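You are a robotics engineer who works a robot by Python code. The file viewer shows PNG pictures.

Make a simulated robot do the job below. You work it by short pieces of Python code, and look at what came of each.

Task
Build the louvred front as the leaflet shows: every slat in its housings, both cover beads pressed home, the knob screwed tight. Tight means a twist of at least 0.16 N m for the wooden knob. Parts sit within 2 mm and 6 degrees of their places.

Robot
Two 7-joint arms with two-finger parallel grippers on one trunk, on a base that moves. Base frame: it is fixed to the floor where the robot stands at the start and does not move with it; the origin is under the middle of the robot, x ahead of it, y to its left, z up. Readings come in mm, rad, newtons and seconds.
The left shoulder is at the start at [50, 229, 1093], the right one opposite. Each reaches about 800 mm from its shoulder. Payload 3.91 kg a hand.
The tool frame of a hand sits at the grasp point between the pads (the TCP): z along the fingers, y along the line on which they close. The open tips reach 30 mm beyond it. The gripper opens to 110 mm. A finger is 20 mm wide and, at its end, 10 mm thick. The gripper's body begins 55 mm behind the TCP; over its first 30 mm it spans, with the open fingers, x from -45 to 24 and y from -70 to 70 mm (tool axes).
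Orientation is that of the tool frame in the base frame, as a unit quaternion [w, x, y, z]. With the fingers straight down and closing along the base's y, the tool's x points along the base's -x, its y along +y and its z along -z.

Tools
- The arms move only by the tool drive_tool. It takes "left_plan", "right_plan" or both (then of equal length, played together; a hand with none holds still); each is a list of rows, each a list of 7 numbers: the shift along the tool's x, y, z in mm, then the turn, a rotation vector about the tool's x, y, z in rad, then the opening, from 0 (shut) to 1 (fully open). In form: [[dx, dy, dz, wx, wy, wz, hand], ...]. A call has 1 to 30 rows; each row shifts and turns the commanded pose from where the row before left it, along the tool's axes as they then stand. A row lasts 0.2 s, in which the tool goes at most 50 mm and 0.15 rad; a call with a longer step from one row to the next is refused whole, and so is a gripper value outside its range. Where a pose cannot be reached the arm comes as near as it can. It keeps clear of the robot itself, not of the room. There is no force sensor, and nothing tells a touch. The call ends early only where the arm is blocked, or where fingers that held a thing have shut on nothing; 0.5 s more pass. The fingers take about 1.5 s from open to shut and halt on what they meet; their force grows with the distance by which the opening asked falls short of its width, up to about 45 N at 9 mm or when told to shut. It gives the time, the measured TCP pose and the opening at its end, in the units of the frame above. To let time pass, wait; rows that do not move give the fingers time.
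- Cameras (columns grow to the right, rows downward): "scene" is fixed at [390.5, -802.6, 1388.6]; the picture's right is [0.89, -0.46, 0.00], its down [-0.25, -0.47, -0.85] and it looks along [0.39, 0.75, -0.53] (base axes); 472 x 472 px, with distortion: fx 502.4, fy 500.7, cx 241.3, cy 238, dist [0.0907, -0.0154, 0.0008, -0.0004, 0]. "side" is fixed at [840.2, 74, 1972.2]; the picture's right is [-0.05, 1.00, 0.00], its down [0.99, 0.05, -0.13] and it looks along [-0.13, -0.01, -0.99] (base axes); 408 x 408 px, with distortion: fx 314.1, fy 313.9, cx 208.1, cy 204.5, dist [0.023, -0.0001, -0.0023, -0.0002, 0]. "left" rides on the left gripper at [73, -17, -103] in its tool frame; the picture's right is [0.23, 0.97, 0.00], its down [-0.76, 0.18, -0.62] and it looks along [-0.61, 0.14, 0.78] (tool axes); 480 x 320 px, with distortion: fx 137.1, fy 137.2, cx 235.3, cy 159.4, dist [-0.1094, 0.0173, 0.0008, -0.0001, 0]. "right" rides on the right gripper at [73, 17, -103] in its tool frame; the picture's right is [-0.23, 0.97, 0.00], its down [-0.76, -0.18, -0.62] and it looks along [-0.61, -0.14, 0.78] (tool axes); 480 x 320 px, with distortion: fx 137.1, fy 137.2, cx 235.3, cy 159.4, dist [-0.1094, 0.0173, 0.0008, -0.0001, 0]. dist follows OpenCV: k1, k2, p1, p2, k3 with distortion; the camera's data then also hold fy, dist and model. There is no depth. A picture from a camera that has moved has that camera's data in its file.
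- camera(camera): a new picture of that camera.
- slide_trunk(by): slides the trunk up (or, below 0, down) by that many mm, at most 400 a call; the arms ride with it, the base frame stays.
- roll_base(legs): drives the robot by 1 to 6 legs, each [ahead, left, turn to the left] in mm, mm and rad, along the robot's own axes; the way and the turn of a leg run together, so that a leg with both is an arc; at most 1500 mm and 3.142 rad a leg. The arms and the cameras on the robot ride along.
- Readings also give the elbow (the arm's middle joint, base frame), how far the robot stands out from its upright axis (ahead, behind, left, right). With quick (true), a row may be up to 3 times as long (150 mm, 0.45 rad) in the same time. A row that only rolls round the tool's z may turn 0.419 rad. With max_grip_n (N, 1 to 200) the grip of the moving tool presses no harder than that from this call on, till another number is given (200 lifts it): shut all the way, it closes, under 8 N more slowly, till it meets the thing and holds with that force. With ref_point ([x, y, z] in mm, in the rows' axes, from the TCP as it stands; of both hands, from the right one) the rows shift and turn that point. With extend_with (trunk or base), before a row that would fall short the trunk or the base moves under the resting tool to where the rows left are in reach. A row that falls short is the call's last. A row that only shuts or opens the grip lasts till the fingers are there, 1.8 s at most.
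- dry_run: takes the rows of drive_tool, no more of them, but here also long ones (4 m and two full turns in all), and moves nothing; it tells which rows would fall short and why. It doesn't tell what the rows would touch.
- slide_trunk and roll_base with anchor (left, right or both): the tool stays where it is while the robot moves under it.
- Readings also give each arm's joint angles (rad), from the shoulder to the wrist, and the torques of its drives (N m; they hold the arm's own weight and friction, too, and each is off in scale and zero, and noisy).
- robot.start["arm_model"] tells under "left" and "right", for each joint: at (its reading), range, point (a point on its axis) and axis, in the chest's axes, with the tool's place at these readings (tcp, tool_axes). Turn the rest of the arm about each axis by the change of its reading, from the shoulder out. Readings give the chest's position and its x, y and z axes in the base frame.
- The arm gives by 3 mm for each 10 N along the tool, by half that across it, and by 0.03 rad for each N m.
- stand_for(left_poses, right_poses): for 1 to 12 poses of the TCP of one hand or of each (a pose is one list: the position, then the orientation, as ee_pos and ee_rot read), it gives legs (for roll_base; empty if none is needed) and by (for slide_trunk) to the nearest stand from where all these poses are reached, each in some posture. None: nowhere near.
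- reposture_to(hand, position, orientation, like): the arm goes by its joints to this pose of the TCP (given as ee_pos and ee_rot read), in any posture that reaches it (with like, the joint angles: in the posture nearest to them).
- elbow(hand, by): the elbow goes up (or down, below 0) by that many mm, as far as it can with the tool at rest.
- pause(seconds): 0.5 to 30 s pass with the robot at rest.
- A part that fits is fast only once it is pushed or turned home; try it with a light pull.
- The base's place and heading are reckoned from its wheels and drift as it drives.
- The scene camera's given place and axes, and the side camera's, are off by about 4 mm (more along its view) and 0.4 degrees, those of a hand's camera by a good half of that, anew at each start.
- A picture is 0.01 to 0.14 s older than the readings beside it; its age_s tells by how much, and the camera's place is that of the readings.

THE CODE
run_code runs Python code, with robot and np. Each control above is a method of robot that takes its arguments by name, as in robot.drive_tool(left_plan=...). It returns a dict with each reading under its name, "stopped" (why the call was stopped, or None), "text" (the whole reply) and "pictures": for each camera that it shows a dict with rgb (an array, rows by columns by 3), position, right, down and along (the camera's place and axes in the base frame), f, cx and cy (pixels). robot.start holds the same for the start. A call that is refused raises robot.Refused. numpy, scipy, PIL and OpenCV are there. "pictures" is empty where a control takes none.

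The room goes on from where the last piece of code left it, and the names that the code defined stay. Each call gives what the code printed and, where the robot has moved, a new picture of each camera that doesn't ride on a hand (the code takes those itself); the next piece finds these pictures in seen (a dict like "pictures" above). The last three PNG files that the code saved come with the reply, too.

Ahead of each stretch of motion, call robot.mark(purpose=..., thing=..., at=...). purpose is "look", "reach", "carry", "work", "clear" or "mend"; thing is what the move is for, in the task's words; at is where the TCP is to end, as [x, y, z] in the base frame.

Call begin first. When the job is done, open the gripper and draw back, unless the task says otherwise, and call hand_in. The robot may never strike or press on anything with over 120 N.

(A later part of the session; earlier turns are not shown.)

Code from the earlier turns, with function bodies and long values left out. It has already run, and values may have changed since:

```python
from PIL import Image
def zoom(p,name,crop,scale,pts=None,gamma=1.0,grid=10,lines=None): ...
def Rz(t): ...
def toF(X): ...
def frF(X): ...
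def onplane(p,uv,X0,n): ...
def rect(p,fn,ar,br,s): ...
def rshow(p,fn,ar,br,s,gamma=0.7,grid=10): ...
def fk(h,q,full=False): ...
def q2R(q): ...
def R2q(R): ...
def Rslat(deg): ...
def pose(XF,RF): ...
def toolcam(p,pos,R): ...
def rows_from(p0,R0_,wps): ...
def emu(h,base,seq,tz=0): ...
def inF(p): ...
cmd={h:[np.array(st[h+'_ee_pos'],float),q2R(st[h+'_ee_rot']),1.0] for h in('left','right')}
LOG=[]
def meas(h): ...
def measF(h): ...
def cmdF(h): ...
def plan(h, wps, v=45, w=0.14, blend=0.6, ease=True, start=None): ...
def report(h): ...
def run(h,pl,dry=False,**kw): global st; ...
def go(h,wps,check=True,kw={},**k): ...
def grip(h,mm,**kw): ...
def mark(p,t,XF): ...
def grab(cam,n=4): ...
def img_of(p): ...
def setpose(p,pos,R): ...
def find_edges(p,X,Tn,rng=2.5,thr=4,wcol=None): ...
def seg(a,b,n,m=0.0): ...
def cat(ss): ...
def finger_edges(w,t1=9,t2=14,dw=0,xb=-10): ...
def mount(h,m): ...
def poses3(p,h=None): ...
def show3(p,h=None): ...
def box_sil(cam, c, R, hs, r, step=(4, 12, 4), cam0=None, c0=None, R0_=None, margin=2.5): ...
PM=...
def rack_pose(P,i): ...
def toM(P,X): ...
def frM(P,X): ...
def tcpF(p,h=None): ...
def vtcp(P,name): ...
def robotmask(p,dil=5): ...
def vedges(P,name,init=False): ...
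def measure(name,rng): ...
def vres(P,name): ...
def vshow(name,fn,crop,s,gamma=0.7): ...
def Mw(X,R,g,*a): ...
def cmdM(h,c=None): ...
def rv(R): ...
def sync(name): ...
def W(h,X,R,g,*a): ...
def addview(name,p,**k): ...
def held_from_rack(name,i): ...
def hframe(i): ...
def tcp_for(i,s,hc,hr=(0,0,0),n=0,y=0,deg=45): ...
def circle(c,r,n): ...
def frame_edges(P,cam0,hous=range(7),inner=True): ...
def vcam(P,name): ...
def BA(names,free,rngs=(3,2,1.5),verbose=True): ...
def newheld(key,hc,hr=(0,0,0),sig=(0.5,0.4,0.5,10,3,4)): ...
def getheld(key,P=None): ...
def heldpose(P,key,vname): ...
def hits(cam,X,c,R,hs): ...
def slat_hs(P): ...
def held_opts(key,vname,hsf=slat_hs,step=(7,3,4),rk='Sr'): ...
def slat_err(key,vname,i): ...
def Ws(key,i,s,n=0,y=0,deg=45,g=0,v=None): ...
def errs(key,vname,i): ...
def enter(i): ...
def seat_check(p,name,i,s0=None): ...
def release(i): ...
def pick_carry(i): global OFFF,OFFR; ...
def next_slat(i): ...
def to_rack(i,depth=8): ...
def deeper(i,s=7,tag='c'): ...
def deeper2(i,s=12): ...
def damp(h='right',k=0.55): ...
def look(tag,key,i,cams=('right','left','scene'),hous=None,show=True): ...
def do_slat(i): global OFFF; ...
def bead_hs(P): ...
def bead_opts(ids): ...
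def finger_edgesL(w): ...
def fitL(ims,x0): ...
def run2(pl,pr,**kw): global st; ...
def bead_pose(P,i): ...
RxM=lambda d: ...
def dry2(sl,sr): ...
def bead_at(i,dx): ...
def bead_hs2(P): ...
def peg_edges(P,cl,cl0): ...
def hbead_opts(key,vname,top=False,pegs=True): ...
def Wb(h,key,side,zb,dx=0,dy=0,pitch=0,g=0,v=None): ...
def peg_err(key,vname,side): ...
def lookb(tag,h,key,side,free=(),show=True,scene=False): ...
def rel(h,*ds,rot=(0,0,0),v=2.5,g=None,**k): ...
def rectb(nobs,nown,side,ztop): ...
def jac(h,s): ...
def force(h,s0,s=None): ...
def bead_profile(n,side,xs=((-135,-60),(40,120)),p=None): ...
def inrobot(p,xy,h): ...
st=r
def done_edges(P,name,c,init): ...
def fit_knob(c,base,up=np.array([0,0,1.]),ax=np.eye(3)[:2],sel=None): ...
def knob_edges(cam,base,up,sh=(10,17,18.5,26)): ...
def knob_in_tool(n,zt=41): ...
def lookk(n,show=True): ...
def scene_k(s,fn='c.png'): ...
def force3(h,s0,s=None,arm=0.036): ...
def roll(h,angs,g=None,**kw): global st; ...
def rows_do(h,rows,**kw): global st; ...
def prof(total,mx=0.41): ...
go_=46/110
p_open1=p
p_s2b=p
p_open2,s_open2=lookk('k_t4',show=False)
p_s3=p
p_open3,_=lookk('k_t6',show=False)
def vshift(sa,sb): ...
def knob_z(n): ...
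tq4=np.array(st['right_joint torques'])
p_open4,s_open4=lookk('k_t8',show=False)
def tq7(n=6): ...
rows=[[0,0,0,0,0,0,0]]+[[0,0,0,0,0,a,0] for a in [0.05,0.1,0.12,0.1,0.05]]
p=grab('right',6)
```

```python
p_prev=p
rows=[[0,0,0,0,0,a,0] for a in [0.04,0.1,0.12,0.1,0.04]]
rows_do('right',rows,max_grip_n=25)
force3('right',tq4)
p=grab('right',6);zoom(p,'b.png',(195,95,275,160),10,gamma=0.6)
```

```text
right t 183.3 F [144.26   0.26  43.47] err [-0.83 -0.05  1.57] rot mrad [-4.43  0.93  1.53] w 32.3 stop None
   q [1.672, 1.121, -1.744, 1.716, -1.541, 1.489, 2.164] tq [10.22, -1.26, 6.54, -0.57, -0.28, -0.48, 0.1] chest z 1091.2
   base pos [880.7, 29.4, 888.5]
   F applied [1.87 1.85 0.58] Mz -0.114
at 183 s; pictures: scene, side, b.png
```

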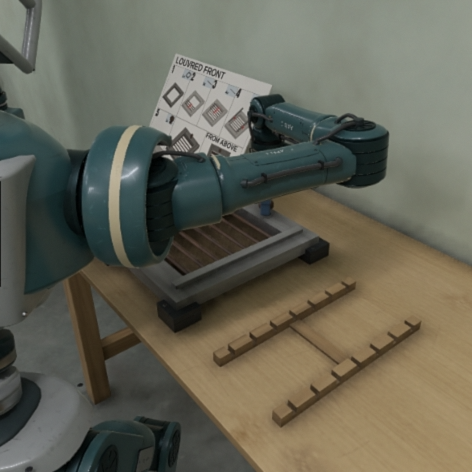

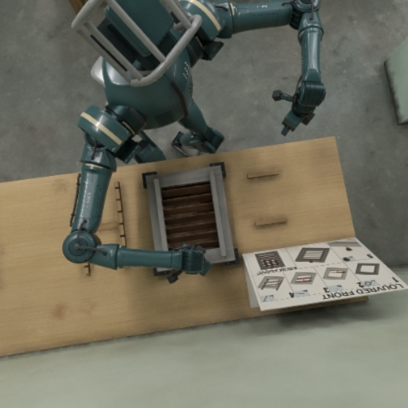

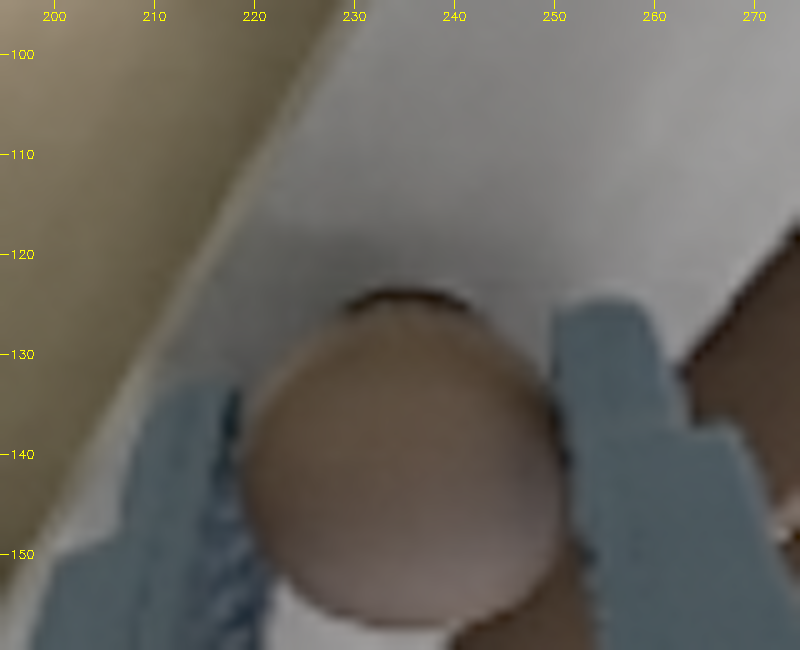

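```python
p_now=grab('right',12)
addview('k_t9',p_now,frame=False,extra=done_edges,mask=[[(205,115),(262,115),(275,185),(195,185)]]);BA(['k_t9'],[],(3,2,1.3),2)
print(vtcp(PM,'k_t9')[0]);knob_z('k_t9')
import cv2
def hp(p):
    a=p['rgb'][118:164,212:258].astype(np.float32).mean(2)
    a=cv2.resize(a,None,fx=8,fy=8,interpolation=cv2.INTER_CUBIC)
    b=cv2.GaussianBlur(a,(0,0),14)
    return np.clip(128+(a-b)/b*2500,0,255).astype(np.uint8)
ims=[hp(x) for x in [p_open1,p_open2,p_open3,p_open4,p_s2b,p_s3,p_prev,p_now]]
Image.fromarray(np.vstack([np.hstack(ims[:4]),np.hstack(ims[4:])])).save('a.png')
for h,c,r in LOG[-20:]: print(r['time'],r['right_joint angles'][6],r['right_joint torques'][6],r['right_width'])
```

```text
{'k_t9': (76, 1.25)}
[145.99  -1.5   38.32]
knob [145.31  -1.18  -1.35] res [-0.9 -0.9 -1.  -0.8 -0.8 -1.  -0.4  0.4  0.1 -0.4 -0.1 -0.5 -0.5 -0.2 -0.2 -0.  -0.  -0.2  0.  -0.1  0.2  0.4]
132.8 -2.613 -0.06 32.0
136.3 -2.698 -0.05 32.0
137.3 -2.697 -0.11 32.0
138.6 -2.693 -0.08 32.0
139.4 -2.695 -0.02 32.0
141.8 0.021 0.01 32.3
144.1 2.679 -0.02 32.3
147.9 -2.702 -0.01 46.4
151.3 0.01 0.02 32.4
153.5 2.688 -0.01 32.5
157.3 -2.7 -0.09 46.7
162.1 2.69 0.0 32.5
166.1 -2.7 -0.08 45.7
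169.3 0.005 0.02 32.7
171.4 2.69 -0.03 32.7
175.2 -2.697 -0.01 45.6
178.8 0.01 0.02 33.0
180.4 1.34 0.15 32.9
182.0 1.768 0.2 32.3
183.3 2.164 0.1 32.3
at 183 s; pictures: a.png
```

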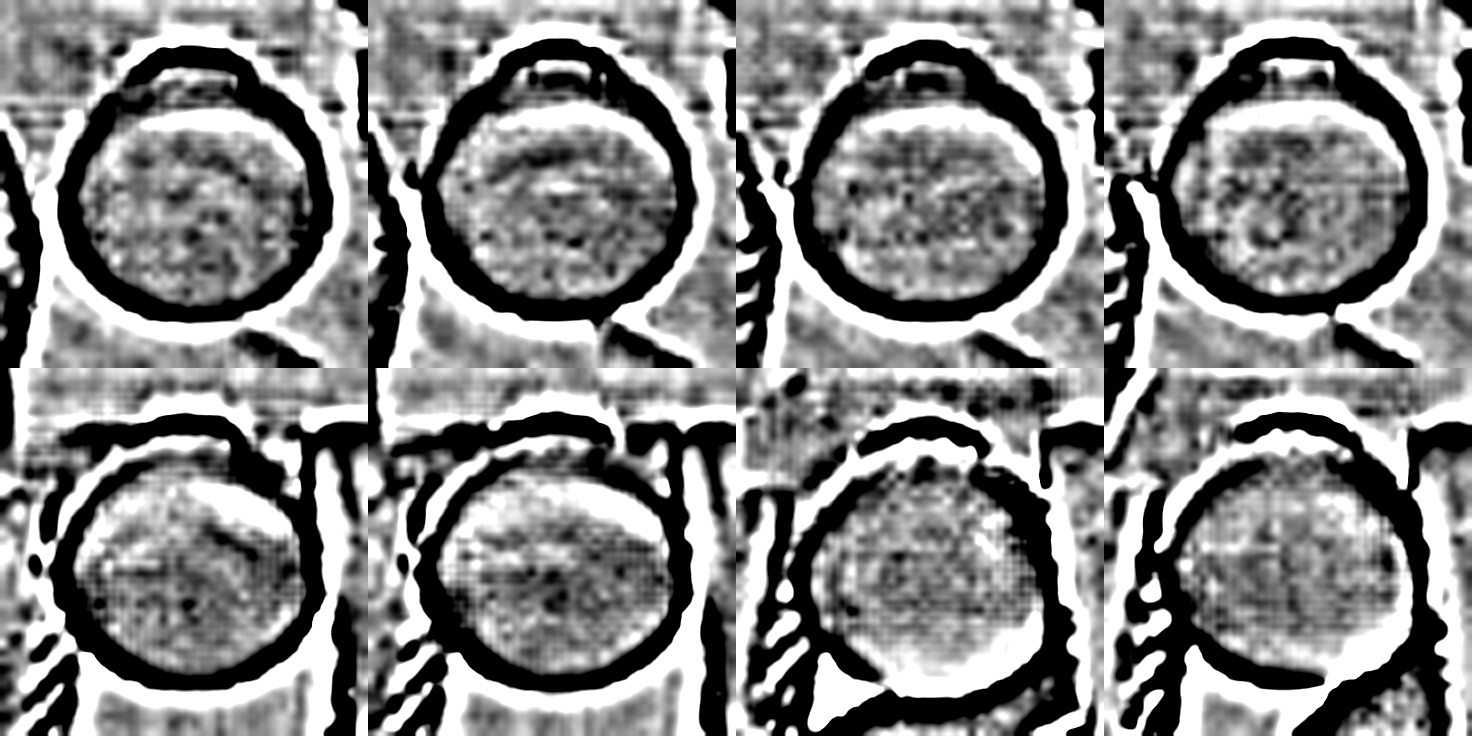

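```python
rows=[[0,0,0,0,0,a,0] for a in [0.03,0.04,0.04,0.03]]
rows_do('right',rows)
force3('right',tq4)
p=grab('right',6);zoom(p,'b.png',(195,95,275,160),10,gamma=0.6)
```

```text
right t 184.3 F [144.28   0.36  43.67] err [-0.81  0.05  1.77] rot mrad [-8.98  1.81  9.96] w 32.2 stop None
   q [1.669, 1.119, -1.738, 1.714, -1.541, 1.492, 2.295] tq [10.66, -1.67, 7.11, -0.67, -0.05, -0.55, 0.49] chest z 1091.2
   base pos [880.7, 29.5, 888.7]
   F applied [1.04 2.43 2.02] Mz -0.498
at 184 s; pictures: scene, side, b.png
```

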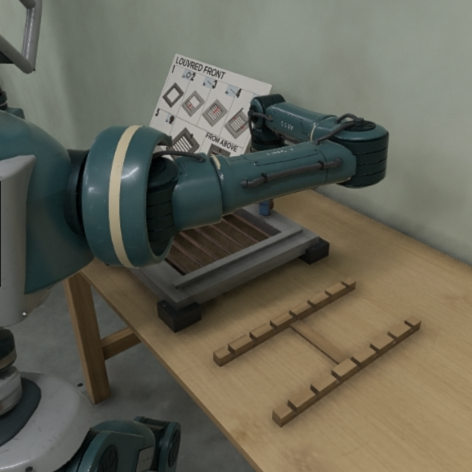

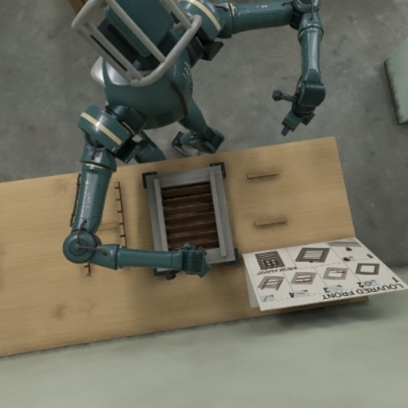

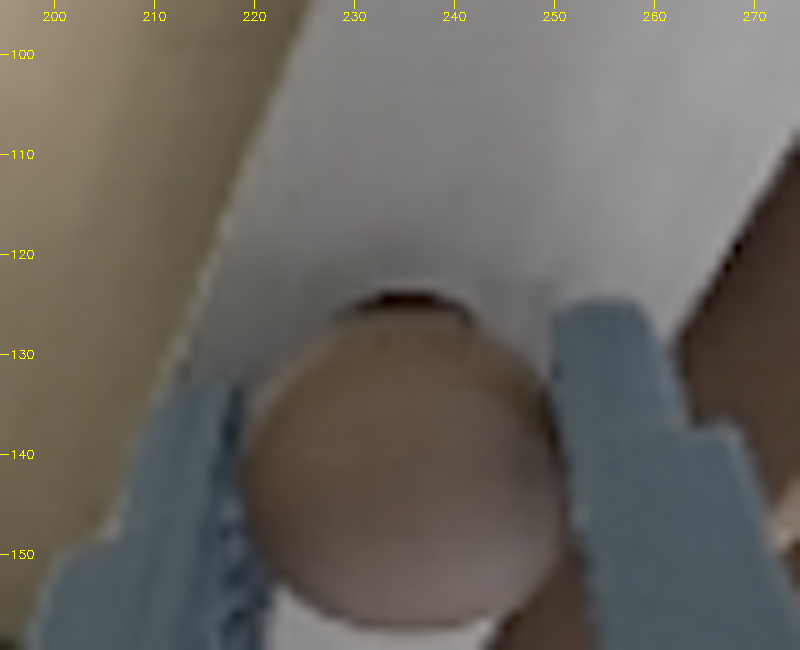

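```python
z0=st['right_ee_pos'][2]
rows_do('right',[[0,0,-1.5,0,0,0,0],[0,0,-1.5,0,0,0,0]])
f=force3('right',tq4); print('rise',st['right_ee_pos'][2]-z0)
if f[2]>4:
    a,A=cmdM('right'); end=np.array([90,-110,160.])
    mark('clear','knob',frM(PM,end))
    g=56
    start=[cmd['right'][0],cmd['right'][1],g/110]
    pl=[tuple(start)]+plan('right',[Mw(a+[0,0,45],A,g,25),Mw(end,A,g,40)],start=start)
    print(run('right',pl,dry=True))
    run('right',pl)
    pf=grab('right',8); zoom(pf,'a.png',(0,0,480,320),3,gamma=0.8)
```

```text
right t 184.8 F [144.28   0.36  43.67] err [-0.81  0.05 -1.23] rot mrad [-7.9   3.49  9.96] w 32.1 stop None
   q [1.669, 1.119, -1.738, 1.716, -1.541, 1.494, 2.297] tq [13.05, -0.61, 8.08, -0.14, -0.09, -0.45, 0.45] chest z 1091.1
   base pos [880.7, 29.5, 888.7]
   F applied [1.03 1.84 6.61] Mz -0.454
rise 0.0
every row is in reach
right t 187.4 F [  86.25 -108.86  164.97] err [-0.74  0.57  1.37] rot mrad [ 0.52 -1.95 -7.1 ] w 56.1 stop None
   q [1.943, 1.475, -1.588, 2.051, -1.375, 1.864, 2.328] tq [5.3, -4.17, 4.7, -0.68, 0.09, 0.07, -0.08] chest z 1091.0
{"right joints allow a turn about the tool's z of": [0.524, -5.236]}
at 187 s; pictures: scene, side, a.png
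```

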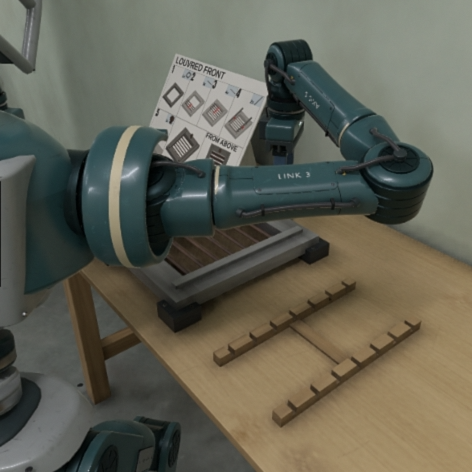

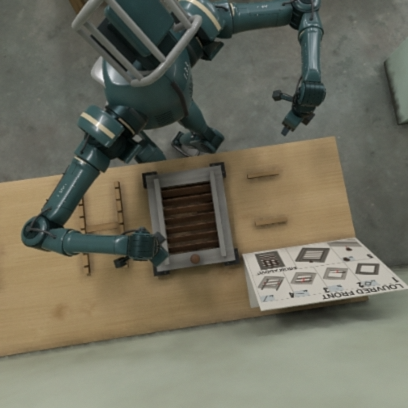

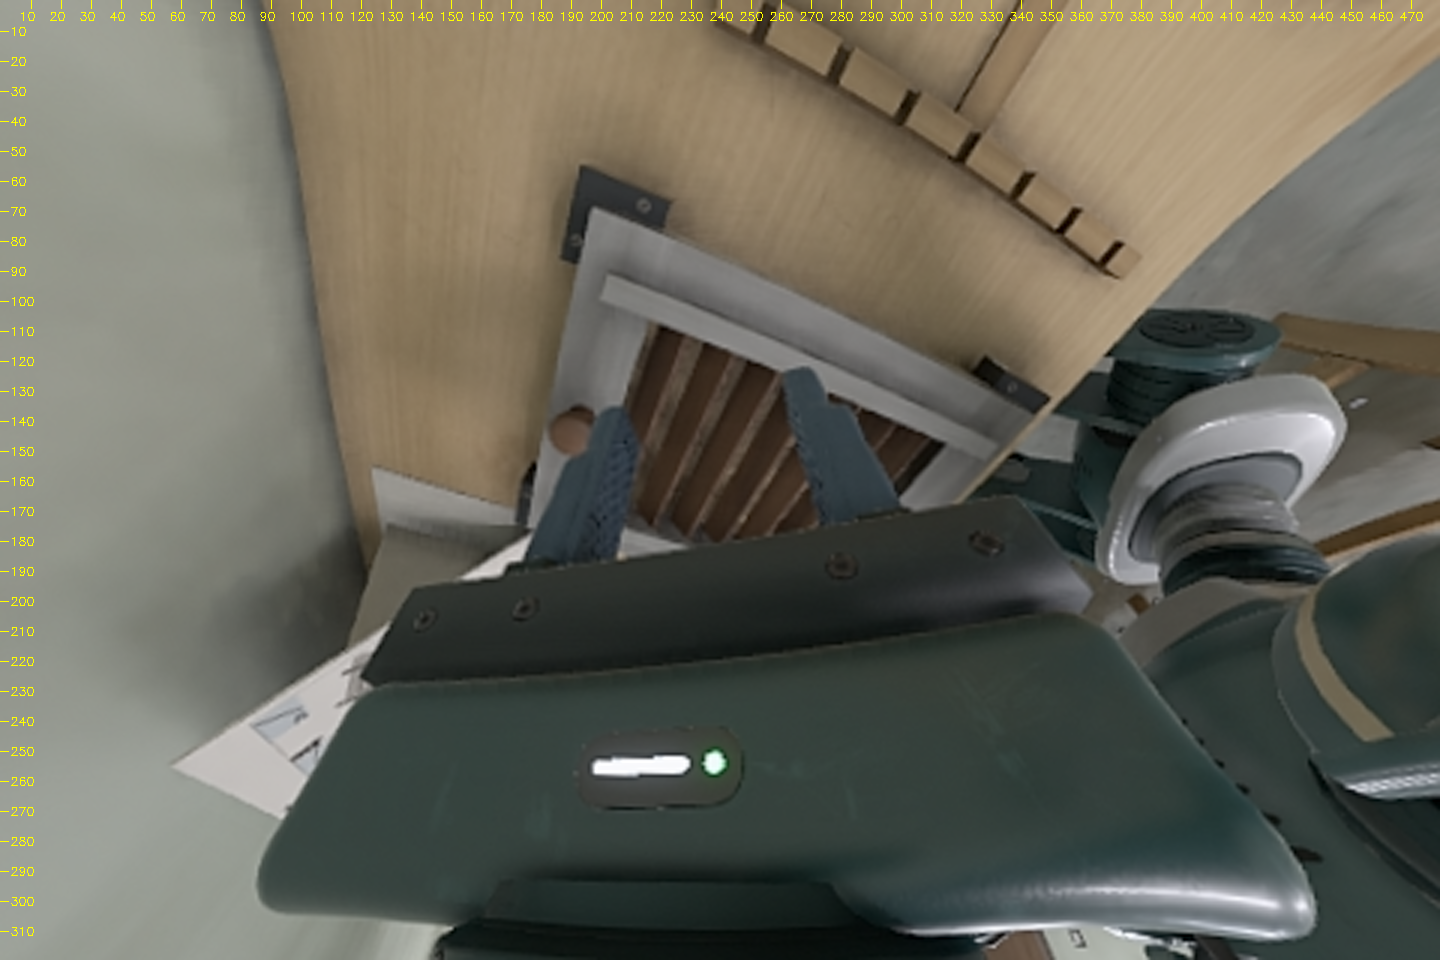

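```python
sd=grab('side',8);sc=grab('scene',8);lf=grab('left',6)
zoom(sd,'a.png',(125,145,265,290),8,gamma=0.7)
zoom(lf,'b.png',(0,0,480,320),3,gamma=0.8)
P0=robot.start['pictures']
def big(x,k): return cv2.resize(np.clip(x,0,255).astype(np.uint8),(k,k),interpolation=cv2.INTER_CUBIC)
Image.fromarray(np.vstack([np.hstack([big(P0['side']['rgb'],760),big(sd['rgb'],760)]),np.hstack([big(P0['scene']['rgb'],760),big(sc['rgb'],760)])])).save('c.png')
```

```text
at 187 s; pictures: a.png, b.png, c.png
```

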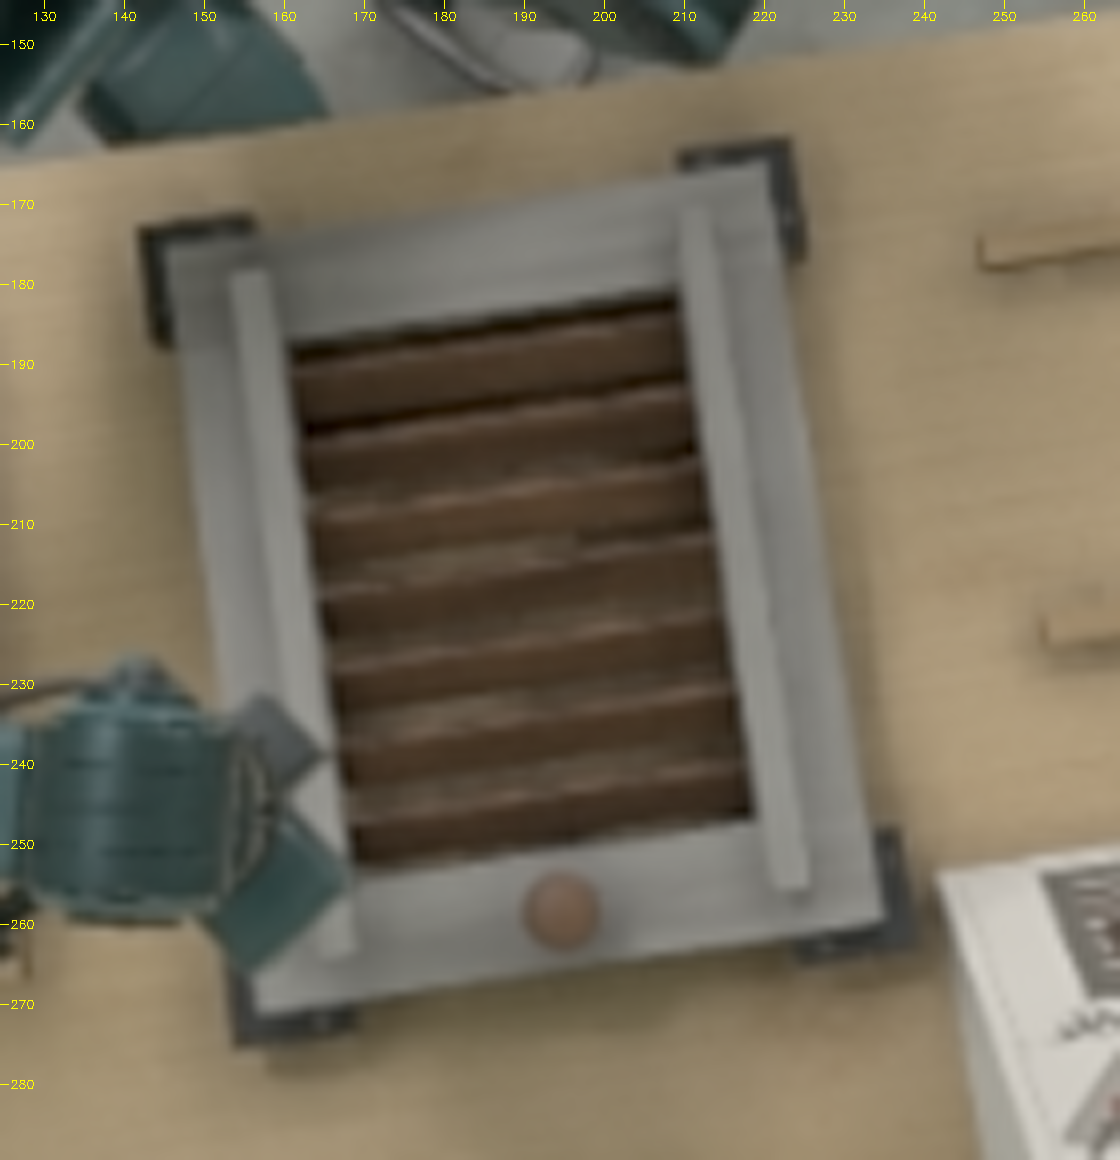

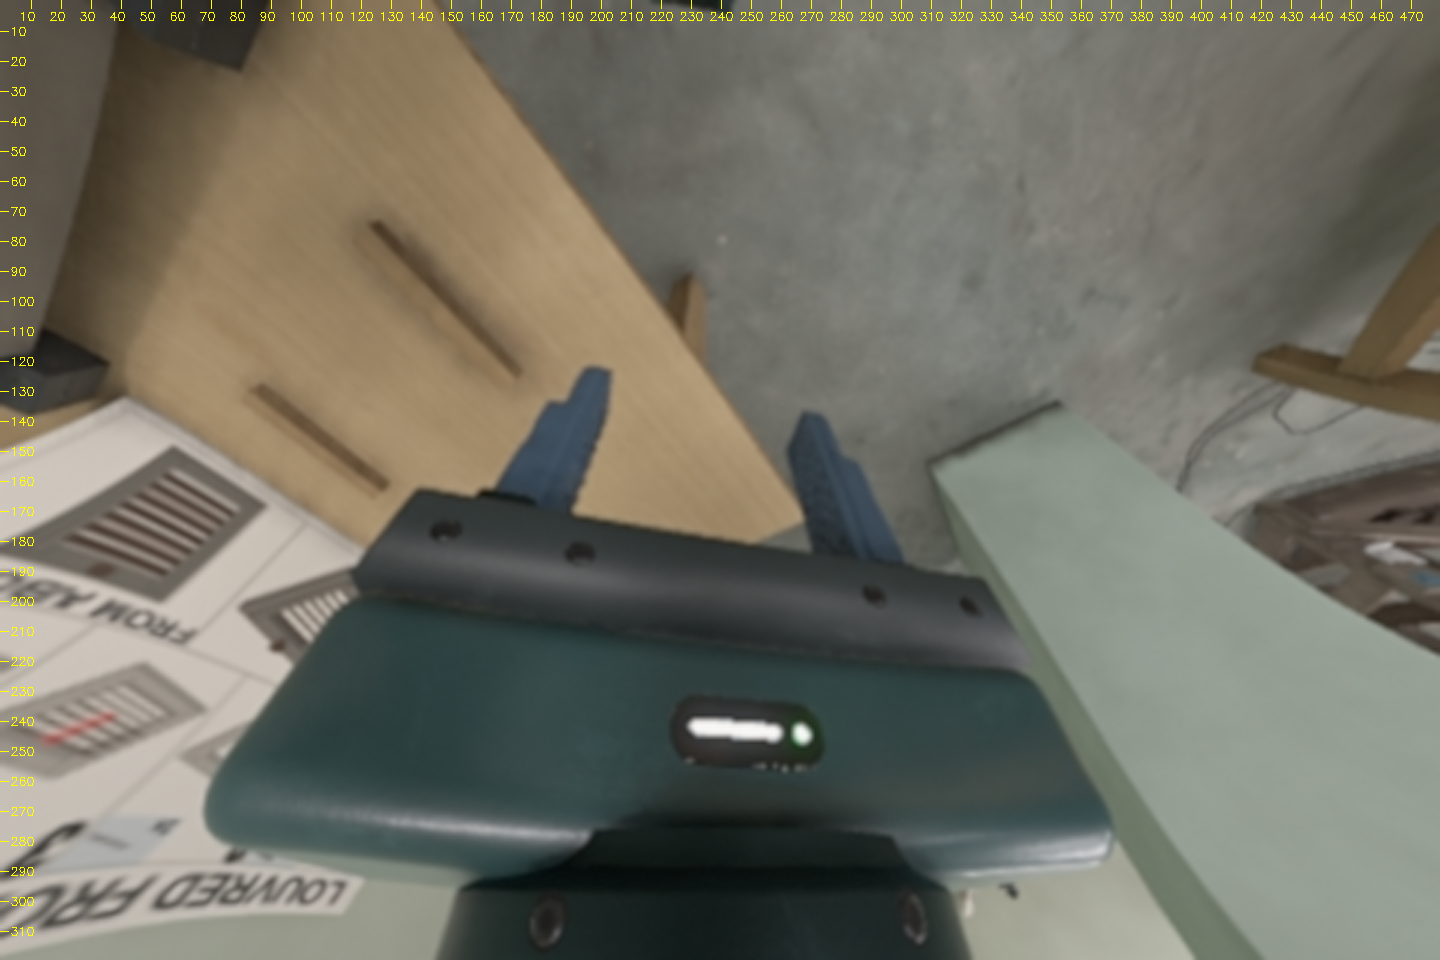

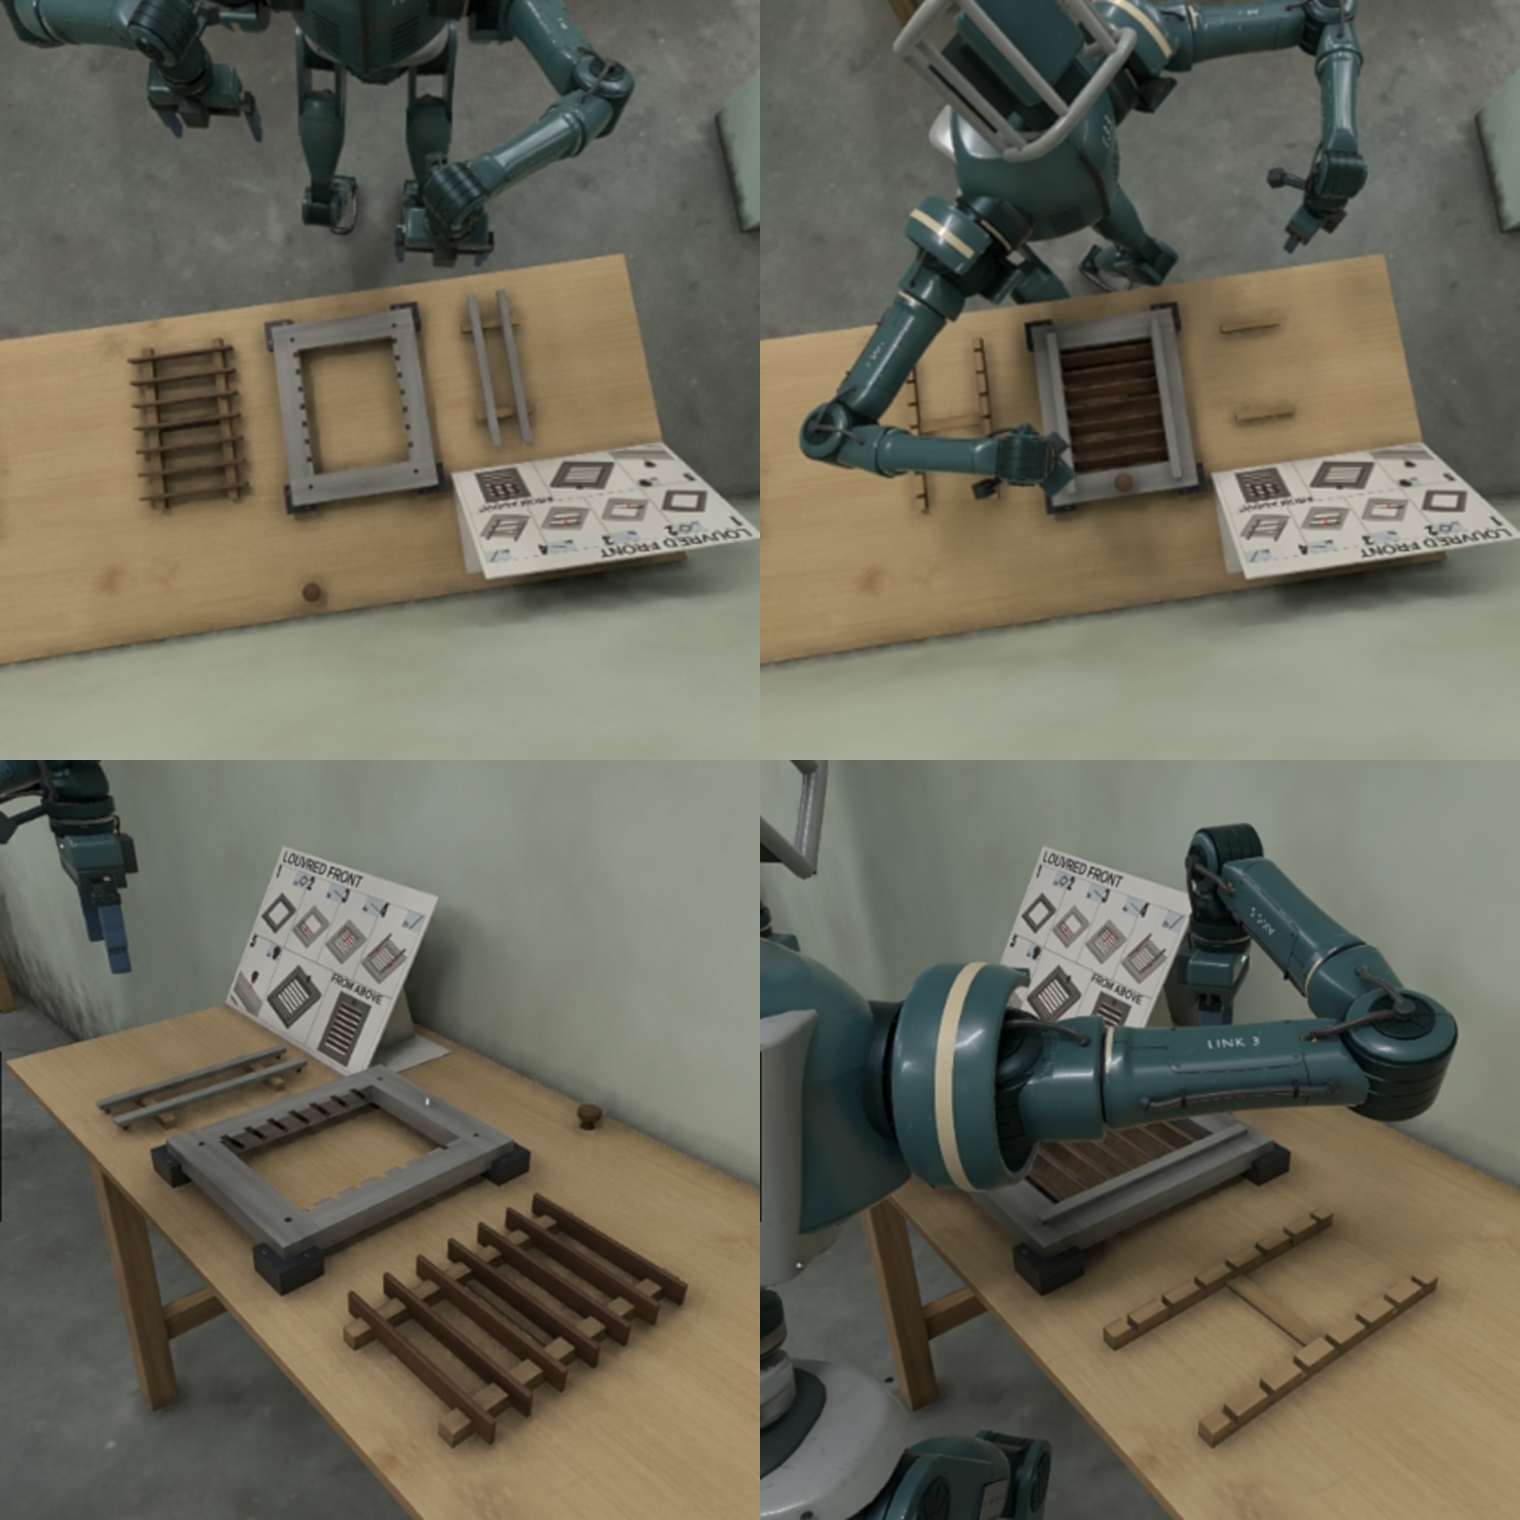

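Request:
hand_in()

```text
Handed in.
```

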